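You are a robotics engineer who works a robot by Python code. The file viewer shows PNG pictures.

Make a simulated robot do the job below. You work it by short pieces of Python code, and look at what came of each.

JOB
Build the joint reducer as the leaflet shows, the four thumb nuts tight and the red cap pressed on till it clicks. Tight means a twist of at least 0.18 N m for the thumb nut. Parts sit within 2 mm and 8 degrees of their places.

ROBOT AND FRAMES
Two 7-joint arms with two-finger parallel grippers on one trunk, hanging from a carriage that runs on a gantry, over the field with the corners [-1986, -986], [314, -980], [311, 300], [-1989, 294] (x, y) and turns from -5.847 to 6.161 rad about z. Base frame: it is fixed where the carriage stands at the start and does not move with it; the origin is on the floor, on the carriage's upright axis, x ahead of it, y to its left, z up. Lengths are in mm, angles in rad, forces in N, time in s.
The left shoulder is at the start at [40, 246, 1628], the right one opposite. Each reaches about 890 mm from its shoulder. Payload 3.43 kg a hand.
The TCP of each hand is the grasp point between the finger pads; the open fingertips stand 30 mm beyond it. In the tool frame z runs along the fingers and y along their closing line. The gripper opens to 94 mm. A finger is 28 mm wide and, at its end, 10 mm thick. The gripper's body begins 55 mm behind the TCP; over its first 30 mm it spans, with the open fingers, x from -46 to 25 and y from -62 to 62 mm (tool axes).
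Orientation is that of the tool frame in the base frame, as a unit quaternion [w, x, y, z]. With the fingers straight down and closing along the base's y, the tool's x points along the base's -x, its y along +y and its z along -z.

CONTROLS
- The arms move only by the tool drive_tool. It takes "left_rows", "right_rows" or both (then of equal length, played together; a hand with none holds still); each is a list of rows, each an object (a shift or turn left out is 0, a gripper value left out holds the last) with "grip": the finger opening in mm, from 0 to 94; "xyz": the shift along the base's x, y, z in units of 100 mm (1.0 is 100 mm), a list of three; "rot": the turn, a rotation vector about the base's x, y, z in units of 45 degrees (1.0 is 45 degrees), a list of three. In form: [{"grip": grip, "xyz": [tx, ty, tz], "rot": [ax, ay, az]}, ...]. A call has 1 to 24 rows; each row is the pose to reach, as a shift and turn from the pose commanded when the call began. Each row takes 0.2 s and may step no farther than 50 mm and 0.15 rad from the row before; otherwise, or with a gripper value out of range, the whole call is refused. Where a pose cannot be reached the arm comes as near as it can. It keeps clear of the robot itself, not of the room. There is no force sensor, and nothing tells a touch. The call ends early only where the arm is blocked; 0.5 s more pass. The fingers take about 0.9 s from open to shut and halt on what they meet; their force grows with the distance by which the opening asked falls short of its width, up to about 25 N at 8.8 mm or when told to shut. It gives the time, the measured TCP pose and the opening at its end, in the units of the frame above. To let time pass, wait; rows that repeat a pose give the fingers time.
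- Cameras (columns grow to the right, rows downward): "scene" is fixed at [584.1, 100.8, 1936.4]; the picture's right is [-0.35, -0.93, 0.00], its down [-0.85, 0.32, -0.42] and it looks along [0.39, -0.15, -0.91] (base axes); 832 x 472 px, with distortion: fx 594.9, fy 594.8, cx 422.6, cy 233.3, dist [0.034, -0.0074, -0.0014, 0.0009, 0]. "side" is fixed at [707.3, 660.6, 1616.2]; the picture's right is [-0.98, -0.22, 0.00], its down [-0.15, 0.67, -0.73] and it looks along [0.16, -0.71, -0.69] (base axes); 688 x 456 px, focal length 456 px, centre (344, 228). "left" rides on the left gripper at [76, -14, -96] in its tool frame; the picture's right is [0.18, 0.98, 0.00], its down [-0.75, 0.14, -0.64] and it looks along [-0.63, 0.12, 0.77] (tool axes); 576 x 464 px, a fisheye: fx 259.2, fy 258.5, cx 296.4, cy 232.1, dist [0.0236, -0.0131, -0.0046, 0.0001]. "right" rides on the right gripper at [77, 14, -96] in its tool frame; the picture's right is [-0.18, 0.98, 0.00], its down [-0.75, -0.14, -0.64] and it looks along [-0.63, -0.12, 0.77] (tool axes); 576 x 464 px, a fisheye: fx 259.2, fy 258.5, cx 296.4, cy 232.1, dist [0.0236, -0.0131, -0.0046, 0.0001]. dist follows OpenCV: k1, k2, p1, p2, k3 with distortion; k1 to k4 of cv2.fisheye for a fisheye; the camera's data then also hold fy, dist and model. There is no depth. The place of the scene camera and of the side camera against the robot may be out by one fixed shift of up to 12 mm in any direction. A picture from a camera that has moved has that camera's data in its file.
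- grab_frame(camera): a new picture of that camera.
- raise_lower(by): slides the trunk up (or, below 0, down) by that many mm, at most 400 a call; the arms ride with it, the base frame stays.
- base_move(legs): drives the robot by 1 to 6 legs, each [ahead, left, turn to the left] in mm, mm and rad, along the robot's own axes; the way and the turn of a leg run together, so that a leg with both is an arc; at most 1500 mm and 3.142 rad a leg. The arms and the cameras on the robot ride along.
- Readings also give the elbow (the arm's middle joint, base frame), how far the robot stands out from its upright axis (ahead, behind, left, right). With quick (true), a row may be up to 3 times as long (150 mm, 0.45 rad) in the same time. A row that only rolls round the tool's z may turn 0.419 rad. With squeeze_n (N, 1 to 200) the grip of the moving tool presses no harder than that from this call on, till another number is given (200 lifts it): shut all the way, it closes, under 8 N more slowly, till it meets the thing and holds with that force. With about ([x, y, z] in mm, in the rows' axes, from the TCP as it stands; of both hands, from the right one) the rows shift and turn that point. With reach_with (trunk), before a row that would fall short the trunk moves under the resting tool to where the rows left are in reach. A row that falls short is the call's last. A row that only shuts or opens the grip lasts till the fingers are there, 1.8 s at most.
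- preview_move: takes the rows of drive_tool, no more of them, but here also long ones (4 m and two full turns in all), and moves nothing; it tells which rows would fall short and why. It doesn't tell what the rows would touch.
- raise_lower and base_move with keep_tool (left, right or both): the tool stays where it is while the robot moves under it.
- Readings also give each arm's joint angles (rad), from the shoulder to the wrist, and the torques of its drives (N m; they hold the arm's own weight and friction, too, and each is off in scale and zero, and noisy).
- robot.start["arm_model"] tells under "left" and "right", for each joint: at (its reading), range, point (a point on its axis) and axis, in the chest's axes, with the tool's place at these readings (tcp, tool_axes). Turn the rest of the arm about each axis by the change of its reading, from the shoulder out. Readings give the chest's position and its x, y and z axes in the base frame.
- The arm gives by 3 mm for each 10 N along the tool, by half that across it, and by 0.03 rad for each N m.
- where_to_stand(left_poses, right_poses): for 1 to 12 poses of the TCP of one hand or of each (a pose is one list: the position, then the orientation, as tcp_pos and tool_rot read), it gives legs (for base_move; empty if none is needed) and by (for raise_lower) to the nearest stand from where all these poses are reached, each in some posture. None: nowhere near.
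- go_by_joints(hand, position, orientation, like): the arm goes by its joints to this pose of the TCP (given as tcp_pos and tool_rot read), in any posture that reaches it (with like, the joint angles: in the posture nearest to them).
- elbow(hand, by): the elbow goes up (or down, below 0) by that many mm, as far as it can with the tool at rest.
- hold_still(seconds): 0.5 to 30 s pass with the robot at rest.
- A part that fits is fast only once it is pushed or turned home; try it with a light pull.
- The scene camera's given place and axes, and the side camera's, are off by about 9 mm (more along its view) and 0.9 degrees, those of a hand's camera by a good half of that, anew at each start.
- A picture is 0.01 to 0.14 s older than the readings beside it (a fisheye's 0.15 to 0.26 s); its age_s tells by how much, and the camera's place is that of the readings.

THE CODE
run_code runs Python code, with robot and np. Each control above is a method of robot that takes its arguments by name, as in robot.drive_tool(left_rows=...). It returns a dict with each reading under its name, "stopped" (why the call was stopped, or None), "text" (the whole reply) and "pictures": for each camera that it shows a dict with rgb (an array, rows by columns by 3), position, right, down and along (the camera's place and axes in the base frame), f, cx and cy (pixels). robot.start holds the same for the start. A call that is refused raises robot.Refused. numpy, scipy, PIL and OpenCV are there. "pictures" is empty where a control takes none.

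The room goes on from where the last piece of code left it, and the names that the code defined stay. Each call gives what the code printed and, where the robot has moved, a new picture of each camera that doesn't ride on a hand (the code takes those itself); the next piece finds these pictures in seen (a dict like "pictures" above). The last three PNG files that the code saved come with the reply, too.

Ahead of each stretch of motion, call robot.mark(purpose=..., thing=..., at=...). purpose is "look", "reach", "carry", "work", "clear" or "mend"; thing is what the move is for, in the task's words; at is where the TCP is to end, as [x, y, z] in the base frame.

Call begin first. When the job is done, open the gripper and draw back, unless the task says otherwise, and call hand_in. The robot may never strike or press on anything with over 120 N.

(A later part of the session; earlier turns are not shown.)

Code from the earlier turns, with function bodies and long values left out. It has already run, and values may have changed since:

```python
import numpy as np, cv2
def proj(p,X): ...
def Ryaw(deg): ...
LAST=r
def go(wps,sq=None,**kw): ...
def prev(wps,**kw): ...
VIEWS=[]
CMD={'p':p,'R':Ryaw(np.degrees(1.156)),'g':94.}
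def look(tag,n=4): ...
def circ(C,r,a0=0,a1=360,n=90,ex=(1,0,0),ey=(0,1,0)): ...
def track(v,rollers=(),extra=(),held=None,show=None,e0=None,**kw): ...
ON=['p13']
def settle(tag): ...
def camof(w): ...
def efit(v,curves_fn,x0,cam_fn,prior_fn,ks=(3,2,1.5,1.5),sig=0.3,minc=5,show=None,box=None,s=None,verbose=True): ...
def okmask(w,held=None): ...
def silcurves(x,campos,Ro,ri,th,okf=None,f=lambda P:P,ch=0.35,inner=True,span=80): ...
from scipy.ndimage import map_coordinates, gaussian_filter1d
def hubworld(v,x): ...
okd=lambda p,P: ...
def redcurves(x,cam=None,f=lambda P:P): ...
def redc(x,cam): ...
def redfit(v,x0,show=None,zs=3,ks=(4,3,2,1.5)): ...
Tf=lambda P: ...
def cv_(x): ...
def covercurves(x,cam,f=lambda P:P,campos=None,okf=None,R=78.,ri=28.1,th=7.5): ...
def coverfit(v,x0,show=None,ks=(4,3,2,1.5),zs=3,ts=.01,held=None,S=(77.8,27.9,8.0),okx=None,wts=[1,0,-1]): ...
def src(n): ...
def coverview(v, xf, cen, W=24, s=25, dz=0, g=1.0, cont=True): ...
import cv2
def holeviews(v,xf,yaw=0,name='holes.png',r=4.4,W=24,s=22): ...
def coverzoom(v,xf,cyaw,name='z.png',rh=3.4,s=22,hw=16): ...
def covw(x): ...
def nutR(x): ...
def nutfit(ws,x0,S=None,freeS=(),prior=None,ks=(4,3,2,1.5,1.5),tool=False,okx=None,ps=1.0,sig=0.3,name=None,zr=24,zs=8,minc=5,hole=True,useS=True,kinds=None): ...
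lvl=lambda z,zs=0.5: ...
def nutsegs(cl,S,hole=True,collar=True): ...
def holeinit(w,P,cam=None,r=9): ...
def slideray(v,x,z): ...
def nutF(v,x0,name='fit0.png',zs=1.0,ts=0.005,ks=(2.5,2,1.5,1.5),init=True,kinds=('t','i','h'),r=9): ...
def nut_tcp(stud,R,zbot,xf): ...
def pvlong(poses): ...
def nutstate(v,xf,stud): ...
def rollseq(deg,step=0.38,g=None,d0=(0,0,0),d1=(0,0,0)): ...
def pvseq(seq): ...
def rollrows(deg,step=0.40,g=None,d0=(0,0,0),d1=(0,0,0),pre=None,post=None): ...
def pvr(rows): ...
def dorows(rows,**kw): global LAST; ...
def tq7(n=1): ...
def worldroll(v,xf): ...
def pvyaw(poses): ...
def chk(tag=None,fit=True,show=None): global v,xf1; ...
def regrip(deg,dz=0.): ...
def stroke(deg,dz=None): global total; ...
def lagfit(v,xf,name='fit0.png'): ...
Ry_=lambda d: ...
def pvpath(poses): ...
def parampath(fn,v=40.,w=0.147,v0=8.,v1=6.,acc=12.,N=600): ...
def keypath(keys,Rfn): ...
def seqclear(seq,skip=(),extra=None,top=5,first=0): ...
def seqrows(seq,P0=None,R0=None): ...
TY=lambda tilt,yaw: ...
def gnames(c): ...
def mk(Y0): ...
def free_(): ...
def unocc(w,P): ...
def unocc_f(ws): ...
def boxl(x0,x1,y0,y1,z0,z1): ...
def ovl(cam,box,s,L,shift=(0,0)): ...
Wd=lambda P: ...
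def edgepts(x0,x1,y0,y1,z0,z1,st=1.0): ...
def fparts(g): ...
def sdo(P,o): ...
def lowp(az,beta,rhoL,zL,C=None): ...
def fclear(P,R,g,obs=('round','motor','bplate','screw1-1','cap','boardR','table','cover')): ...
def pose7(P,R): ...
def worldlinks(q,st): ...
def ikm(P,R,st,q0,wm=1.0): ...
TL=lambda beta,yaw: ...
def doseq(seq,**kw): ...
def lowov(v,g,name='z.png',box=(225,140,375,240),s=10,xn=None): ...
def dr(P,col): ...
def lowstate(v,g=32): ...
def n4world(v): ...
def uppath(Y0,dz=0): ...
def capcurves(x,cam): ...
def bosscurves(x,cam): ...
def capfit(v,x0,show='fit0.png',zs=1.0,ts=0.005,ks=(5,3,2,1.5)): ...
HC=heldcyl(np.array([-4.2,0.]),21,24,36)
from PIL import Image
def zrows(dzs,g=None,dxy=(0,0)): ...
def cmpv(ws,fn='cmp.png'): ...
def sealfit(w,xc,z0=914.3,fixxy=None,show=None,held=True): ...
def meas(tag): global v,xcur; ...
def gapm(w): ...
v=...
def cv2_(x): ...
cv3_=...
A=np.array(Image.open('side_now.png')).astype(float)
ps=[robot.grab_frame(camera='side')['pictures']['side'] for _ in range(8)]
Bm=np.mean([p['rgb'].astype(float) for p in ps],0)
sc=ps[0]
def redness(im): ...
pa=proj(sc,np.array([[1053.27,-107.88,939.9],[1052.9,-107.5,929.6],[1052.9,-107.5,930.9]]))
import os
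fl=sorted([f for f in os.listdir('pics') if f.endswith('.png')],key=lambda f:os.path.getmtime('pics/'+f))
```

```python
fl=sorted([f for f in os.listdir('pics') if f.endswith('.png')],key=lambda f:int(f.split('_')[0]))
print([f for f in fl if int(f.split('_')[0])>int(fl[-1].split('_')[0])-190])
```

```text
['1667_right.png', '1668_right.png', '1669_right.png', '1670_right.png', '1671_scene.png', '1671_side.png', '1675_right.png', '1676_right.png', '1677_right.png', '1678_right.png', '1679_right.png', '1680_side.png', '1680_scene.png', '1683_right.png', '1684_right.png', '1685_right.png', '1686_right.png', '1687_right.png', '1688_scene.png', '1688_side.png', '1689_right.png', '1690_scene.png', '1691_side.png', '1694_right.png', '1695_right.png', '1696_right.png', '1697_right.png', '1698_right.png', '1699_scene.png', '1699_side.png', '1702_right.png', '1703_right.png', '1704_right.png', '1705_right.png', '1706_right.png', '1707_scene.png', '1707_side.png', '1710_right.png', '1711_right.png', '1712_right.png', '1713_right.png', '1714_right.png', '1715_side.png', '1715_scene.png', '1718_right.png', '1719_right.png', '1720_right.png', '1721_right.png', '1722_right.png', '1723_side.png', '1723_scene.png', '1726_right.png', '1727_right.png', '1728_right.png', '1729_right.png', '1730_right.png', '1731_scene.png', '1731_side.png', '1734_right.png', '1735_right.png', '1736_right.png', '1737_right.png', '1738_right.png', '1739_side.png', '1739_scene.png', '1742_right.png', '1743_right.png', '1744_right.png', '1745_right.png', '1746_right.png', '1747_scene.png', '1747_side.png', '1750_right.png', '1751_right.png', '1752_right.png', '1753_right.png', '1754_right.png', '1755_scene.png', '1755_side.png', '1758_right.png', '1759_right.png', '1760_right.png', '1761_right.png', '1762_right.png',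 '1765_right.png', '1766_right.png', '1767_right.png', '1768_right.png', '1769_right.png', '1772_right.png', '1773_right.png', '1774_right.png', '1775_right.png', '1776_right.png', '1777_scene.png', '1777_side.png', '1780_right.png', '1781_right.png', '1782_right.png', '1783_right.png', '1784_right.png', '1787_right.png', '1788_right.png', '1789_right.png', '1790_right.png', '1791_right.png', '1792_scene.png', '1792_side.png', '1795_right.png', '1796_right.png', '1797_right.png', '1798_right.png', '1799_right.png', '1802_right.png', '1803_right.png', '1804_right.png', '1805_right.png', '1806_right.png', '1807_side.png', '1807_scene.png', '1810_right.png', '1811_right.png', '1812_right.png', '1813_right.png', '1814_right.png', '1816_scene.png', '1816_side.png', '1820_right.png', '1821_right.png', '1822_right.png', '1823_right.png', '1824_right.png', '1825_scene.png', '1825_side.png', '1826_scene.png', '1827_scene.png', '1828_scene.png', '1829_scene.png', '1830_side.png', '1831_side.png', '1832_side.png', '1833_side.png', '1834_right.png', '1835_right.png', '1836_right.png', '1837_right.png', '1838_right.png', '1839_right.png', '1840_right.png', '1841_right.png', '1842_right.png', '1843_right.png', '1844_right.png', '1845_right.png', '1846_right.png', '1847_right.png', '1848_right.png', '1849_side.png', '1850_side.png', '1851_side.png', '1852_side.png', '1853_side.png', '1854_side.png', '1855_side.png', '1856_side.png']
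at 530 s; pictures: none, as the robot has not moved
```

```python
ref={1691:939.9,1699:931.45,1707:929.7,1715:929.1,1723:931.6,1731:935.56,1747:937.08,1755:934.63,1777:930.67,1792:929.6,1807:930.77,1816:929.75}
def edges_side(im):
    im=im.astype(float); lin=(im/255)**2.2
    out=[]
    for ch in (im[...,0]-im[...,1], (im[...,0]-im[...,1])/(im[...,0]+im[...,1]+1), im[...,1]):
        p=ch[184:216,270:275].mean(1); d=np.gradient(gaussian_filter1d(p,0.6))
        s=1 if ch is not None and len(out)<4 else -1
        d=d*s
        def cen(d,lo,hi):
            i=lo+np.argmax(d[lo:hi]); j=np.arange(i-2,i+3); w=np.clip(d[j]-0.3*d[i],0,None); return 184+(w*j).sum()/w.sum()
        out+= [cen(d,3,12),cen(-d,17,25)]
    return np.array(out)
E={k:edges_side(np.array(Image.open('pics/%d_side.png'%k))[...,:3]) for k in list(ref)+[1825,1830,1831,1832,1833,1849,1850,1851]}
for k,e in E.items(): print(k,ref.get(k,'now'),e.round(2))
ims=[np.array(Image.open('pics/%d_side.png'%k).convert('RGB').crop((255,186,290,214)).resize((525,420),Image.BICUBIC)) for k in (1777,1792,1816,1825,1830,1849)]
Image.fromarray(np.vstack([np.hstack(ims[:3]),np.hstack(ims[3:])])).save('cmp.png')
```

```text
1691 939.9 [189.76 203.55 189.86 203.62 189.62 203.47]
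1699 931.45 [192.75 206.1  192.84 206.06 192.9  205.69]
1707 929.7 [193.22 207.17 193.26 206.54 193.34 206.  ]
1715 929.1 [193.28 207.27 193.3  207.56 193.35 206.  ]
1723 931.6 [192.49 206.49 192.54 208.25 192.66 208.88]
1731 935.56 [191.15 204.85 191.18 204.98 190.86 204.63]
1747 937.08 [190.69 204.45 190.76 204.48 190.54 204.47]
1755 934.63 [191.6  205.36 191.63 205.38 191.56 205.28]
1777 930.67 [192.8  206.83 192.89 206.31 192.93 205.96]
1792 929.6 [193.06 207.18 193.09 207.39 193.23 206.  ]
1807 930.77 [192.67 206.8  192.72 206.6  192.75 209.11]
1816 929.75 [193.07 207.   193.05 206.38 193.11 206.  ]
1825 now [192.76 206.82 192.76 206.53 193.07 206.  ]
1830 now [192.77 206.81 192.77 206.45 193.09 206.  ]
1831 now [192.74 206.82 192.74 206.53 193.06 206.  ]
1832 now [192.77 206.82 192.77 206.49 193.08 206.  ]
1833 now [192.76 206.83 192.76 206.49 193.09 206.  ]
1849 now [192.74 206.83 192.74 206.54 193.06 206.  ]
1850 now [192.79 206.79 192.77 206.43 193.09 206.  ]
1851 now [192.77 206.81 192.76 206.45 193.06 206.  ]
at 530 s; pictures: cmp.png
```

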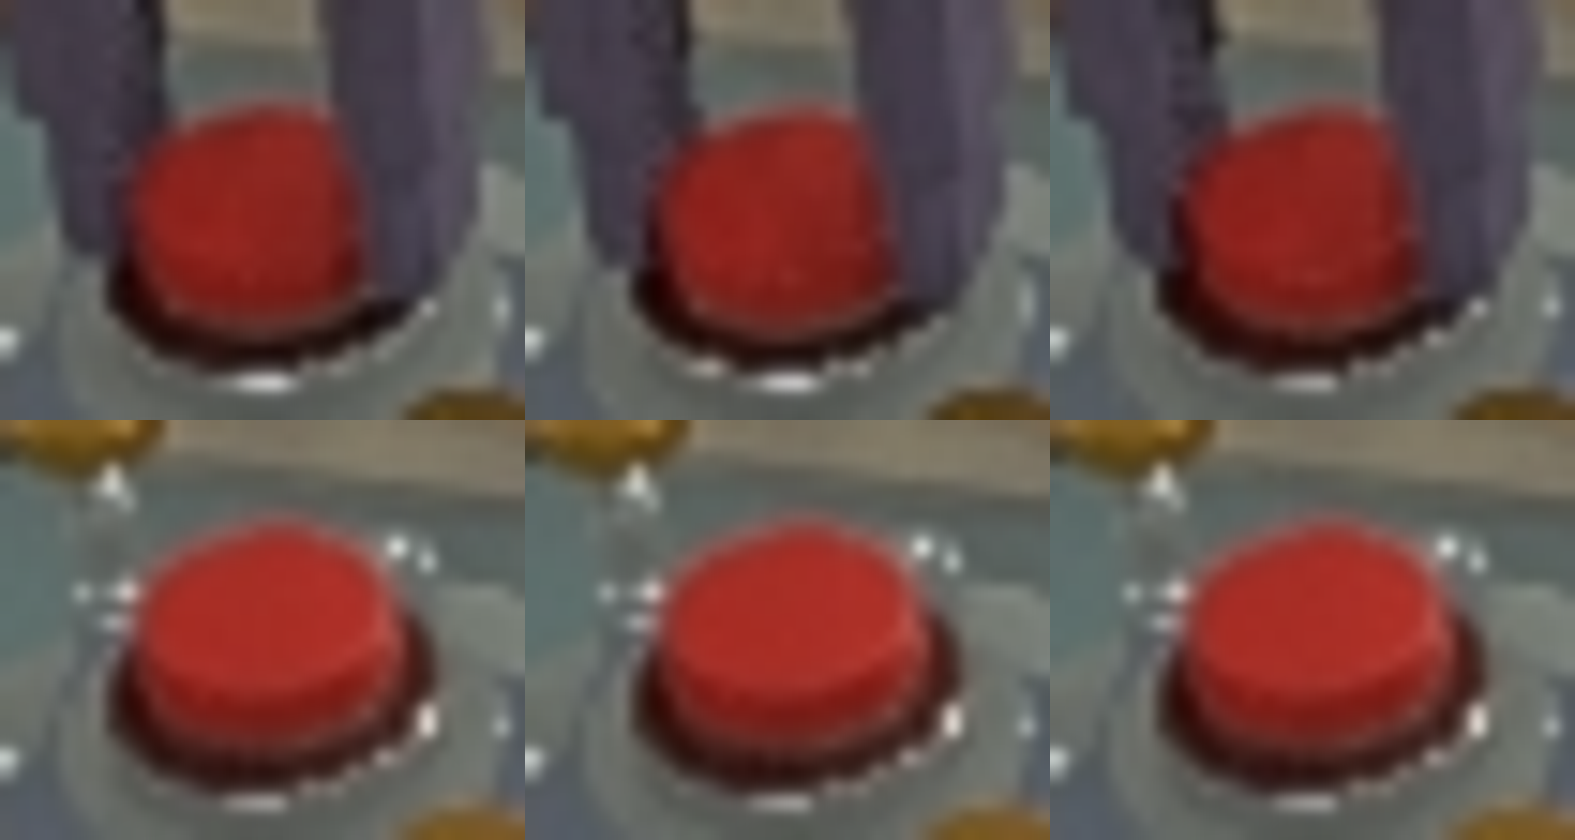

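```python
def cover_edge(im,ch,gam,cols=(271,275)):
    p=((im[:,cols[0]:cols[1],ch].astype(float)/255)**gam).mean(1)
    bg=p[189:191].mean(); fg=p[196:199].mean()
    return 190.5+((p[191:196]-fg)/(bg-fg)).sum()
ld=lambda k:np.array(Image.open('pics/%d_side.png'%k).convert('RGB')).astype(float)
nowim=np.mean([ld(k) for k in (1825,1830,1831,1832,1833,1849,1850,1851,1852,1853)],0)
ys={1699:-107.44,1707:-107.18,1715:-106.8,1723:-107.19,1777:-107.14,1792:-107.36,1807:-107.67,1816:-107.63}
for k in list(ys)+['now']:
    im=nowim if k=='now' else ld(k)
    print(k,ref.get(k),ys.get(k),[round(cover_edge(im,c,g),2) for c in (1,2) for g in (1,2.2)],'G',np.round(im[187:199,271:275,1].mean(1)).astype(int).tolist(),'R',np.round(im[187:199,271:275,0].mean(1)).astype(int).tolist())
print()
for k in (1777,1792,1807,1816,'now'):
    im=nowim if k=='now' else ld(k)
    print(k,'R',np.round(im[202:215,270:274,0].mean(1)).astype(int).tolist(),'G',np.round(im[202:215,270:274,1].mean(1)).astype(int).tolist())
```

```text
1699 931.45 -107.44 [np.float64(193.06), np.float64(192.92), np.float64(193.31), np.float64(193.24)] G [113, 113, 94, 93, 97, 94, 60, 41, 40, 38, 38, 36] R [120, 118, 95, 89, 96, 116, 121, 132, 140, 140, 140, 140]
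1707 929.7 -107.18 [np.float64(193.53), np.float64(193.41), np.float64(193.73), np.float64(193.73)] G [113, 112, 94, 91, 95, 94, 79, 46, 40, 38, 38, 38] R [120, 117, 95, 89, 92, 106, 125, 125, 137, 140, 140, 140]
1715 929.1 -106.8 [np.float64(193.49), np.float64(193.37), np.float64(193.72), np.float64(193.69)] G [113, 114, 94, 93, 96, 95, 79, 45, 39, 38, 38, 38] R [120, 118, 95, 90, 92, 104, 121, 121, 134, 138, 139, 139]
1723 931.6 -107.19 [np.float64(192.71), np.float64(192.53), np.float64(192.86), np.float64(192.75)] G [112, 112, 94, 92, 93, 87, 50, 39, 38, 37, 36, 35] R [119, 117, 95, 92, 101, 122, 121, 134, 140, 140, 140, 138]
1777 930.67 -107.14 [np.float64(192.97), np.float64(192.84), np.float64(193.22), np.float64(193.16)] G [112, 112, 94, 92, 94, 92, 61, 40, 39, 38, 39, 38] R [120, 117, 96, 91, 96, 114, 120, 127, 138, 139, 141, 139]
1792 929.6 -107.36 [np.float64(193.31), np.float64(193.19), np.float64(193.53), np.float64(193.48)] G [112, 112, 93, 92, 94, 93, 74, 43, 40, 39, 38, 38] R [118, 116, 94, 88, 92, 109, 125, 127, 139, 141, 141, 140]
1807 930.77 -107.67 [np.float64(192.77), np.float64(192.67), np.float64(193.04), np.float64(193.0)] G [112, 113, 94, 92, 94, 92, 53, 38, 40, 38, 39, 38] R [118, 117, 96, 90, 96, 118, 117, 129, 139, 140, 140, 140]
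1816 929.75 -107.63 [np.float64(193.18), np.float64(193.05), np.float64(193.38), np.float64(193.33)] G [112, 112, 94, 92, 95, 93, 68, 40, 38, 38, 37, 37] R [118, 117, 95, 90, 94, 110, 119, 123, 135, 138, 139, 138]
now None None [np.float64(192.98), np.float64(192.83), np.float64(193.24), np.float64(193.15)] G [113, 113, 94, 92, 92, 91, 68, 49, 46, 46, 46, 46] R [121, 119, 95, 90, 94, 120, 142, 157, 166, 168, 168, 169]

1777 R [141, 136, 131, 122, 112, 97, 67, 33, 68, 169, 96, 84, 93] G [36, 35, 32, 28, 35, 46, 38, 14, 58, 168, 99, 88, 97]
1792 R [139, 135, 133, 122, 115, 102, 76, 36, 68, 169, 95, 84, 93] G [36, 34, 36, 30, 34, 44, 41, 16, 58, 167, 97, 87, 97]
1807 R [148, 142, 135, 125, 116, 97, 50, 64, 121, 90, 89, 88, 97] G [41, 39, 36, 31, 40, 48, 19, 43, 111, 87, 90, 90, 100]
1816 R [140, 135, 136, 120, 112, 100, 68, 41, 63, 142, 94, 85, 96] G [36, 35, 39, 29, 34, 45, 31, 15, 48, 139, 96, 88, 101]
now R [166, 160, 140, 122, 113, 97, 68, 47, 65, 140, 93, 85, 95] G [46, 48, 37, 28, 34, 42, 33, 20, 49, 136, 94, 89, 99]
at 530 s; pictures: none, as the robot has not moved
```

```python
robot.mark(purpose='reach',thing='red cap',at=[1053.0,-109.5,964.0])
PP=np.array([1053.5,-109.8,962.3])
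W=[dict(p=PP+[0,0,45],R=Ryaw(90),g=8.,r=30),dict(p=PP+[0,0,10],R=Ryaw(90),g=8.,r=0,v=25),dict(p=PP,R=Ryaw(90),g=8.,v=4)]
prev(W)
go(W)
def meas2(tag,show=None):
    global v
    import io,contextlib
    with contextlib.redirect_stdout(io.StringIO()):
        v=settle(tag); track(v,rollers=ON,held=HC+[0,0,13])
    cam=camof(v); im=v['rgbf']; red=im[...,0]-im[...,1]
    Pc=proj(cam,circ([1052.9,-107.5,929.9-11.4],20.2,n=200)); i=Pc[:,1].argmin(); uc=int(round(Pc[i,0])); pc=Pc[i,1]
    po=proj(cam,circ([1053,-107.3,914.1],24.82,n=200))[:,1].min()
    def edge(y0,y1,sign):
        ys=[]
        for u in range(uc-8,uc+9):
            p=gaussian_filter1d(red[:,u].astype(float),0.7); d=np.gradient(p)*sign
            i=int(y0)+np.argmax(d[int(y0):int(y1)+1]); a,b,c=d[i-1:i+2]; ys.append(i+0.5*(a-c)/(a-2*b+c))
        return np.mean(ys)
    a=edge(pc-1,pc+2.5,1); b=edge(po-1.5,po+2.5,1)
    print(tag,'cmd z %.1f'%CMD['p'][2],'tool',v['T'].round(2),'tool-cmd',(v['T']-CMD['p']).round(2),'gap %.2f (model %.2f)'%(a-b,pc-po),'cap edge %.2f (%.2f)'%(a,pc),'tq',LAST['right_joint torques'],'fingers',LAST['right_finger_gap'])
meas2('tip1'); cmpv(VIEWS[-1:])
```

```text
8 rows: every row is in reach
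[8 rows] t 531.8 tcp [1052.5 -108.8  962.5] err [-1.   1.   0.2] rerr [0. 0. 0.] gap 7.4 q [ 0.35  2.29 -0.89  1.49 -1.18  0.7   1.2 ] tq [2.71, 19.48, 5.85, -5.11, 0.26, -0.03, 0.09] chest 1074.2 
tip1 cmd z 962.3 tool [1053.09 -109.28  963.44] tool-cmd [-0.41  0.52  1.14] gap 9.86 (model 9.44) cap edge 159.97 (160.01) tq [2.03, 20.05, 5.85, -5.37, 0.22, 0.03, 0.09] fingers 7.4
at 532 s; pictures: scene, side, cmp.png
```

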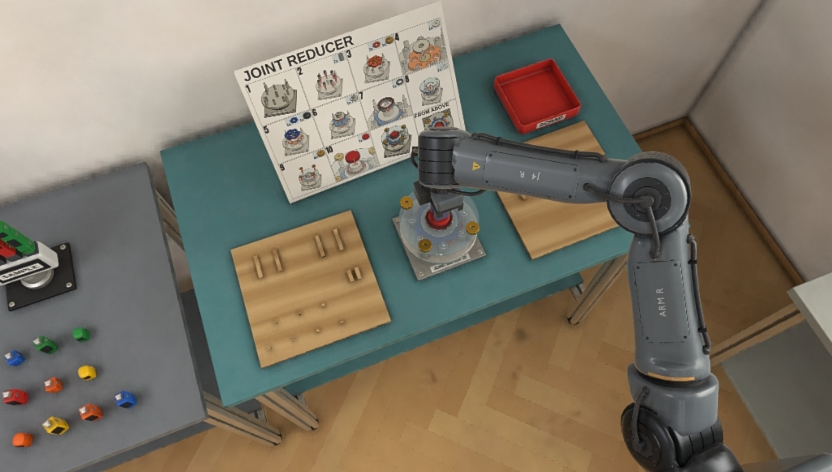

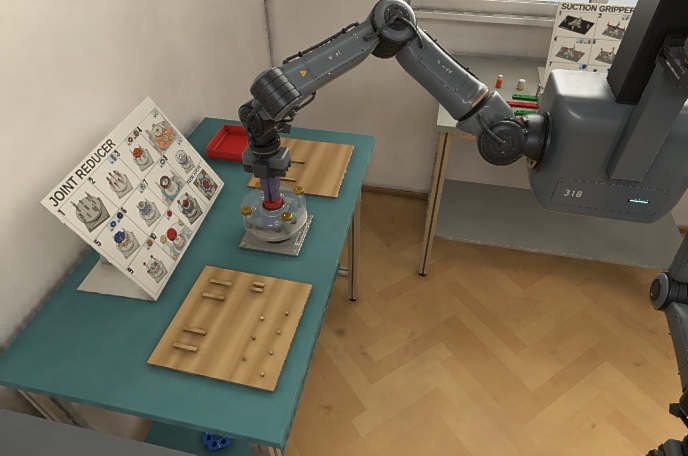

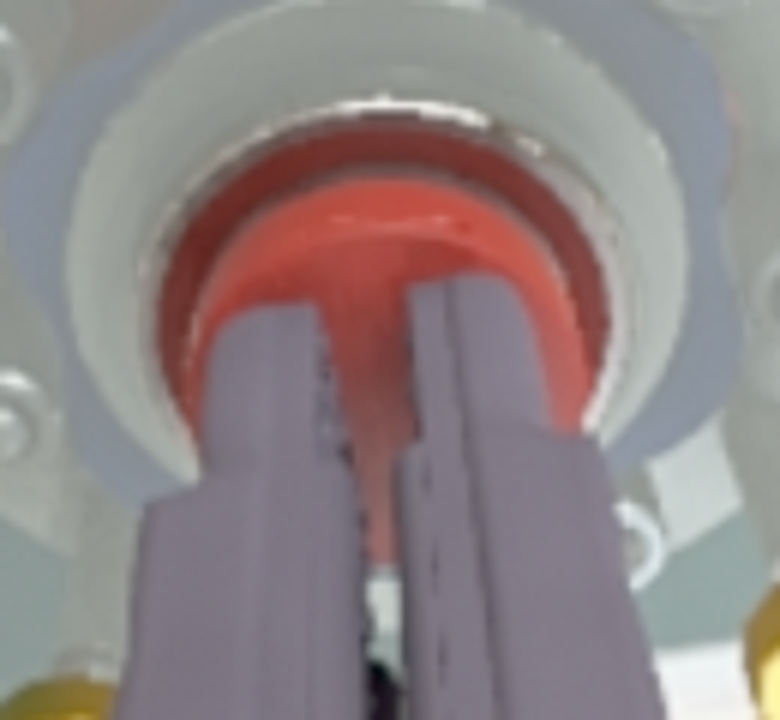

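```python
robot.mark(purpose='work',thing='red cap',at=[1053.0,-109.5,962.0])
r=dorows(zrows([-2.5,-5,-7.5,-10]))
meas2('tip2'); cmpv(VIEWS[-2:])
```

```text
[4 rows] t 533.4 tcp [1053.6 -110.1  961.6] err [ 0.1 -0.3  9.3] rerr [ 0.003  0.003 -0.003] gap 7.4 q [ 0.36  2.29 -0.9   1.5  -1.18  0.7   1.2 ] tq [-0.07, 11.36, 1.59, -2.96, 0.87, -1.03, 0.08] chest 1075.0 
tip2 cmd z 952.3 tool [1053.38 -109.47  962.22] tool-cmd [-0.12  0.33  9.92] gap 9.71 (model 9.52) cap edge 160.95 (160.95) tq [-0.08, 11.24, 1.37, -2.92, 0.87, -1.12, 0.09] fingers 7.4
at 534 s; pictures: scene, side, cmp.png
```

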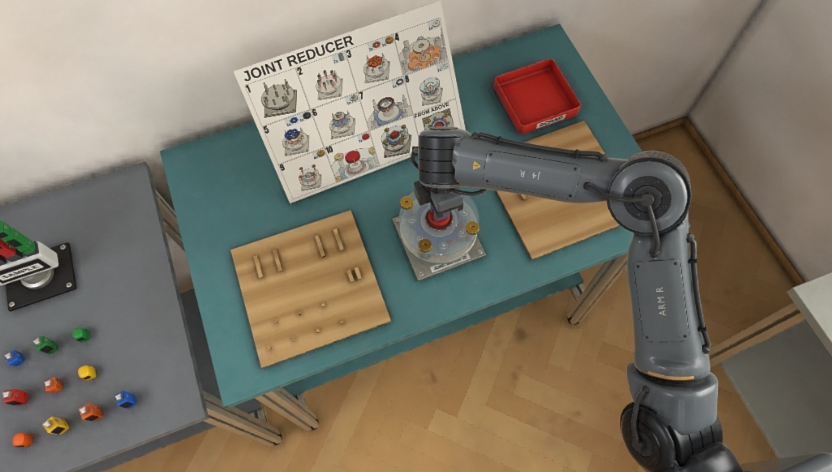

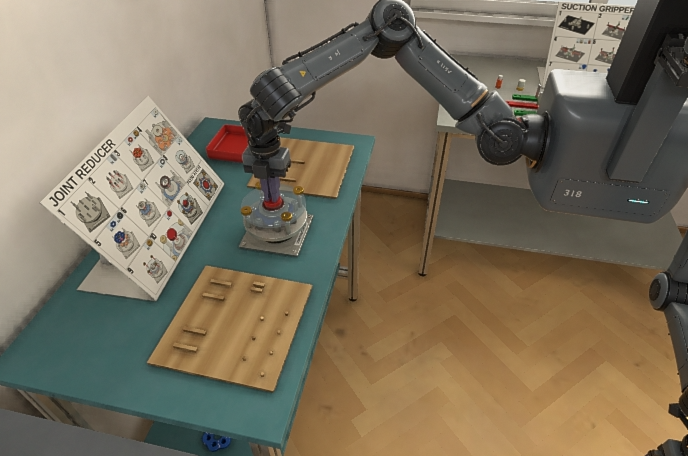

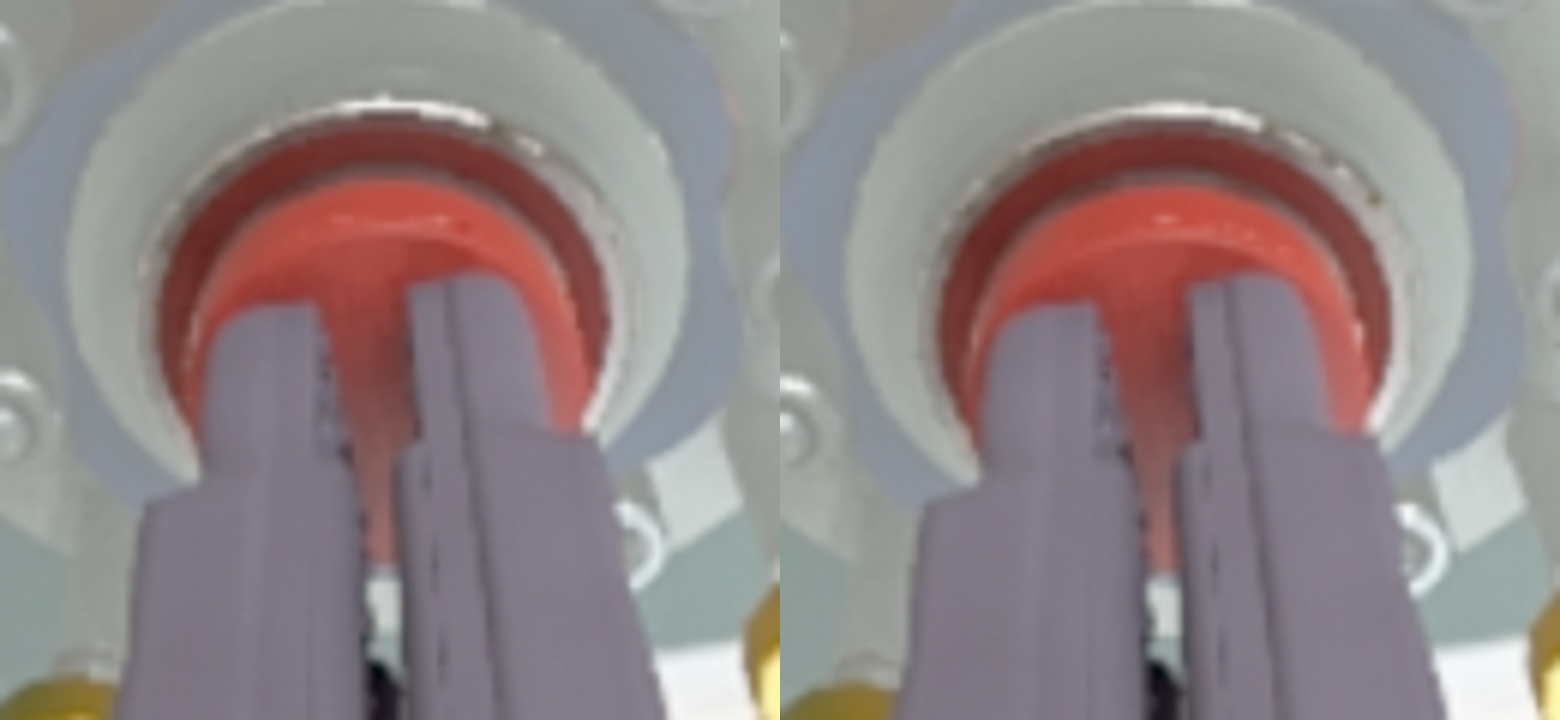

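```python
robot.mark(purpose='clear',thing='red cap',at=[985.0,-150.0,1075.0])
W=[dict(p=PP+[0,0,12],R=Ryaw(90),g=8.,r=0,v=14),dict(p=PP+[0,0,50],R=Ryaw(90),g=30.,r=30),dict(p=np.array([985.,-150.,1075.]),R=Ryaw(90),g=80.)]
prev(W); go(W)
v=settle('final_b'); track(v,rollers=ON)
cam=camof(v); okf=okmask(v); x0=np.array([1052.9,-107.5,929.6,20.2])
x,sg=efit(v,cv3_,x0,lambda x:cam,lambda x:(x-x0)/[0.2,0.2,3,0.3],ks=(1.5,1.5,1.2),minc=4,verbose=False); print('cap',x.round(2),sg.round(2))
print(edges_side(np.mean([robot.grab_frame(camera='side')['pictures']['side']['rgb'].astype(float) for _ in range(4)],0)).round(2), LAST['right_finger_gap'])
Image.fromarray(np.clip(v['rgbf'],0,255).astype(np.uint8)).resize((1152,928),Image.BICUBIC).save('final_hand.png')
```

```text
7 rows: every row is in reach
[7 rows] t 535.8 tcp [ 983.7 -151.4 1074.5] err [-1.3 -1.4 -0.5] rerr [ 0.004  0.001 -0.001] gap 80.1 q [ 0.46  2.56 -0.81  1.66 -1.39  0.84  1.12] tq [-0.27, 15.0, 5.17, -6.24, 0.21, 0.12, 0.08] chest 1075.0 
look final_b 196 n 4 of 5 tcp [ 984.74 -152.11 1074.78] err [-0.26 -2.11 -0.22] [ 0.0054  0.0025 -0.0024]
track final_b e [0.7  0.21 0.59] [ 0.0006 -0.0002  0.0001] n 154 med 0.22 tool [ 985.44 -151.9  1075.37]
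cap [1053.21 -107.67  930.26   19.96] [0.13 0.18 0.38 0.08]
[192.76 206.82 192.76 206.54 193.09 206.  ] 80.1
at 536 s; pictures: scene, side, final_hand.png
```

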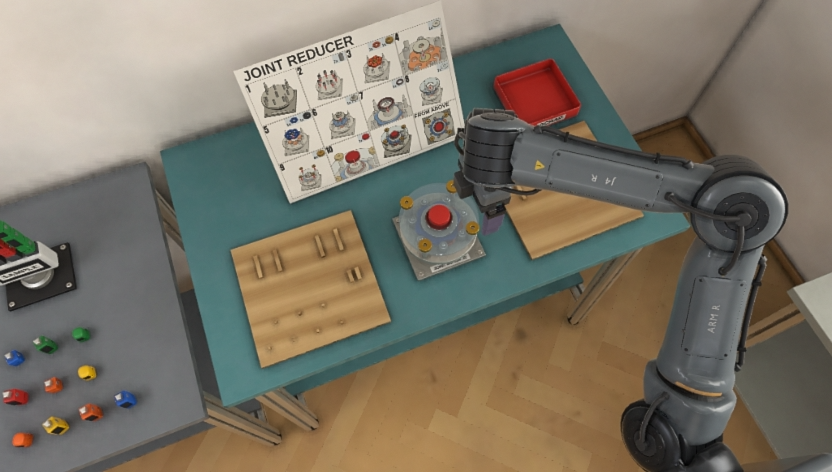

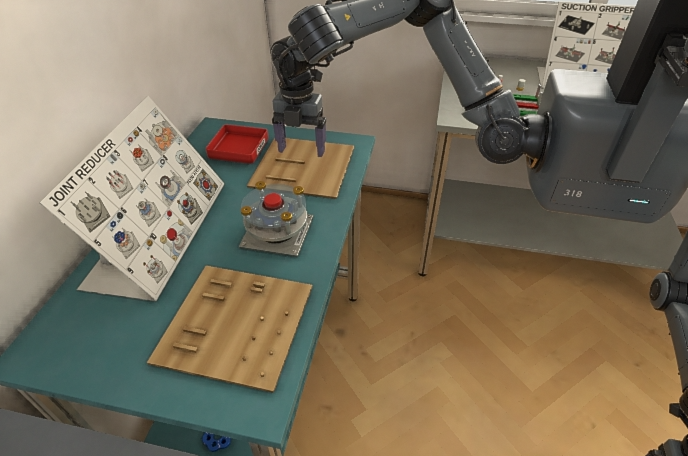

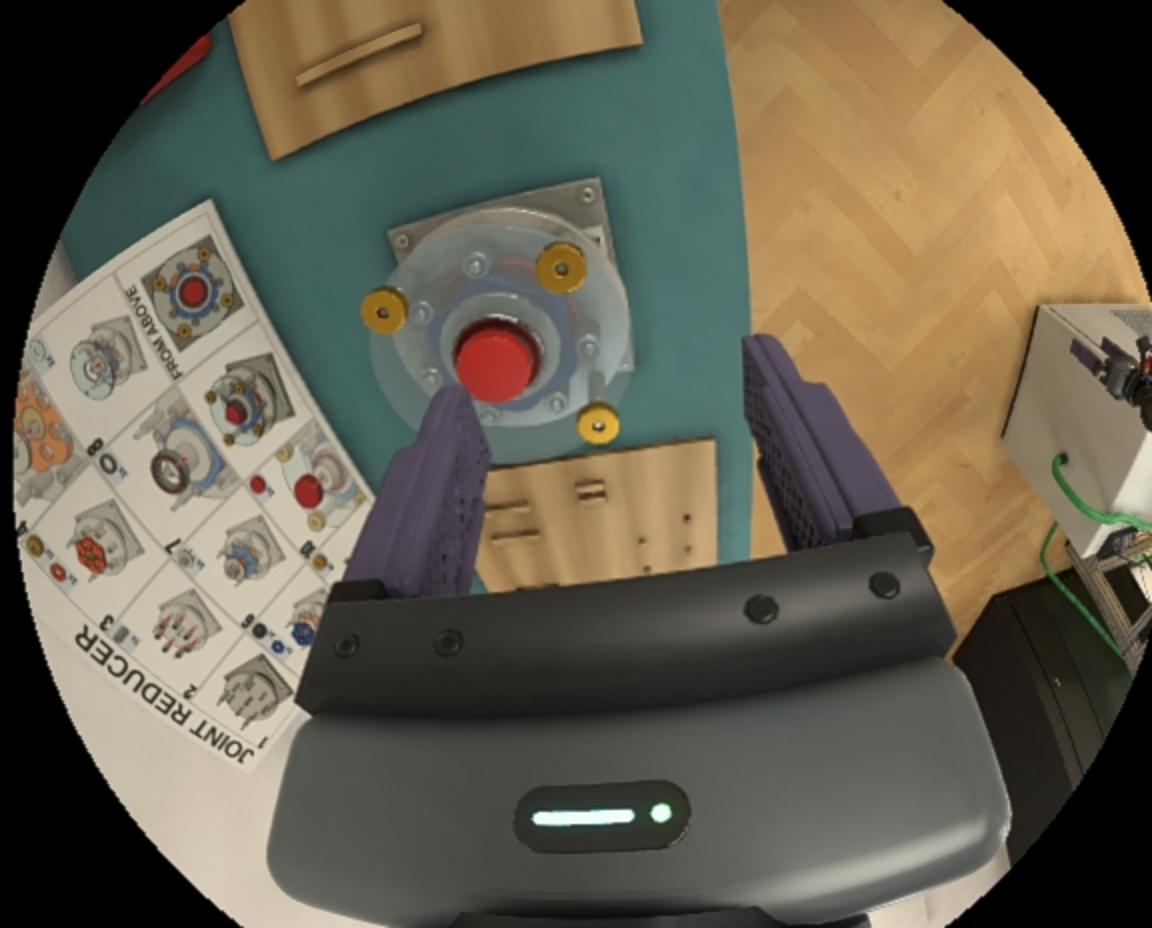

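Request:
hand_in()

```text
Handed in.
```

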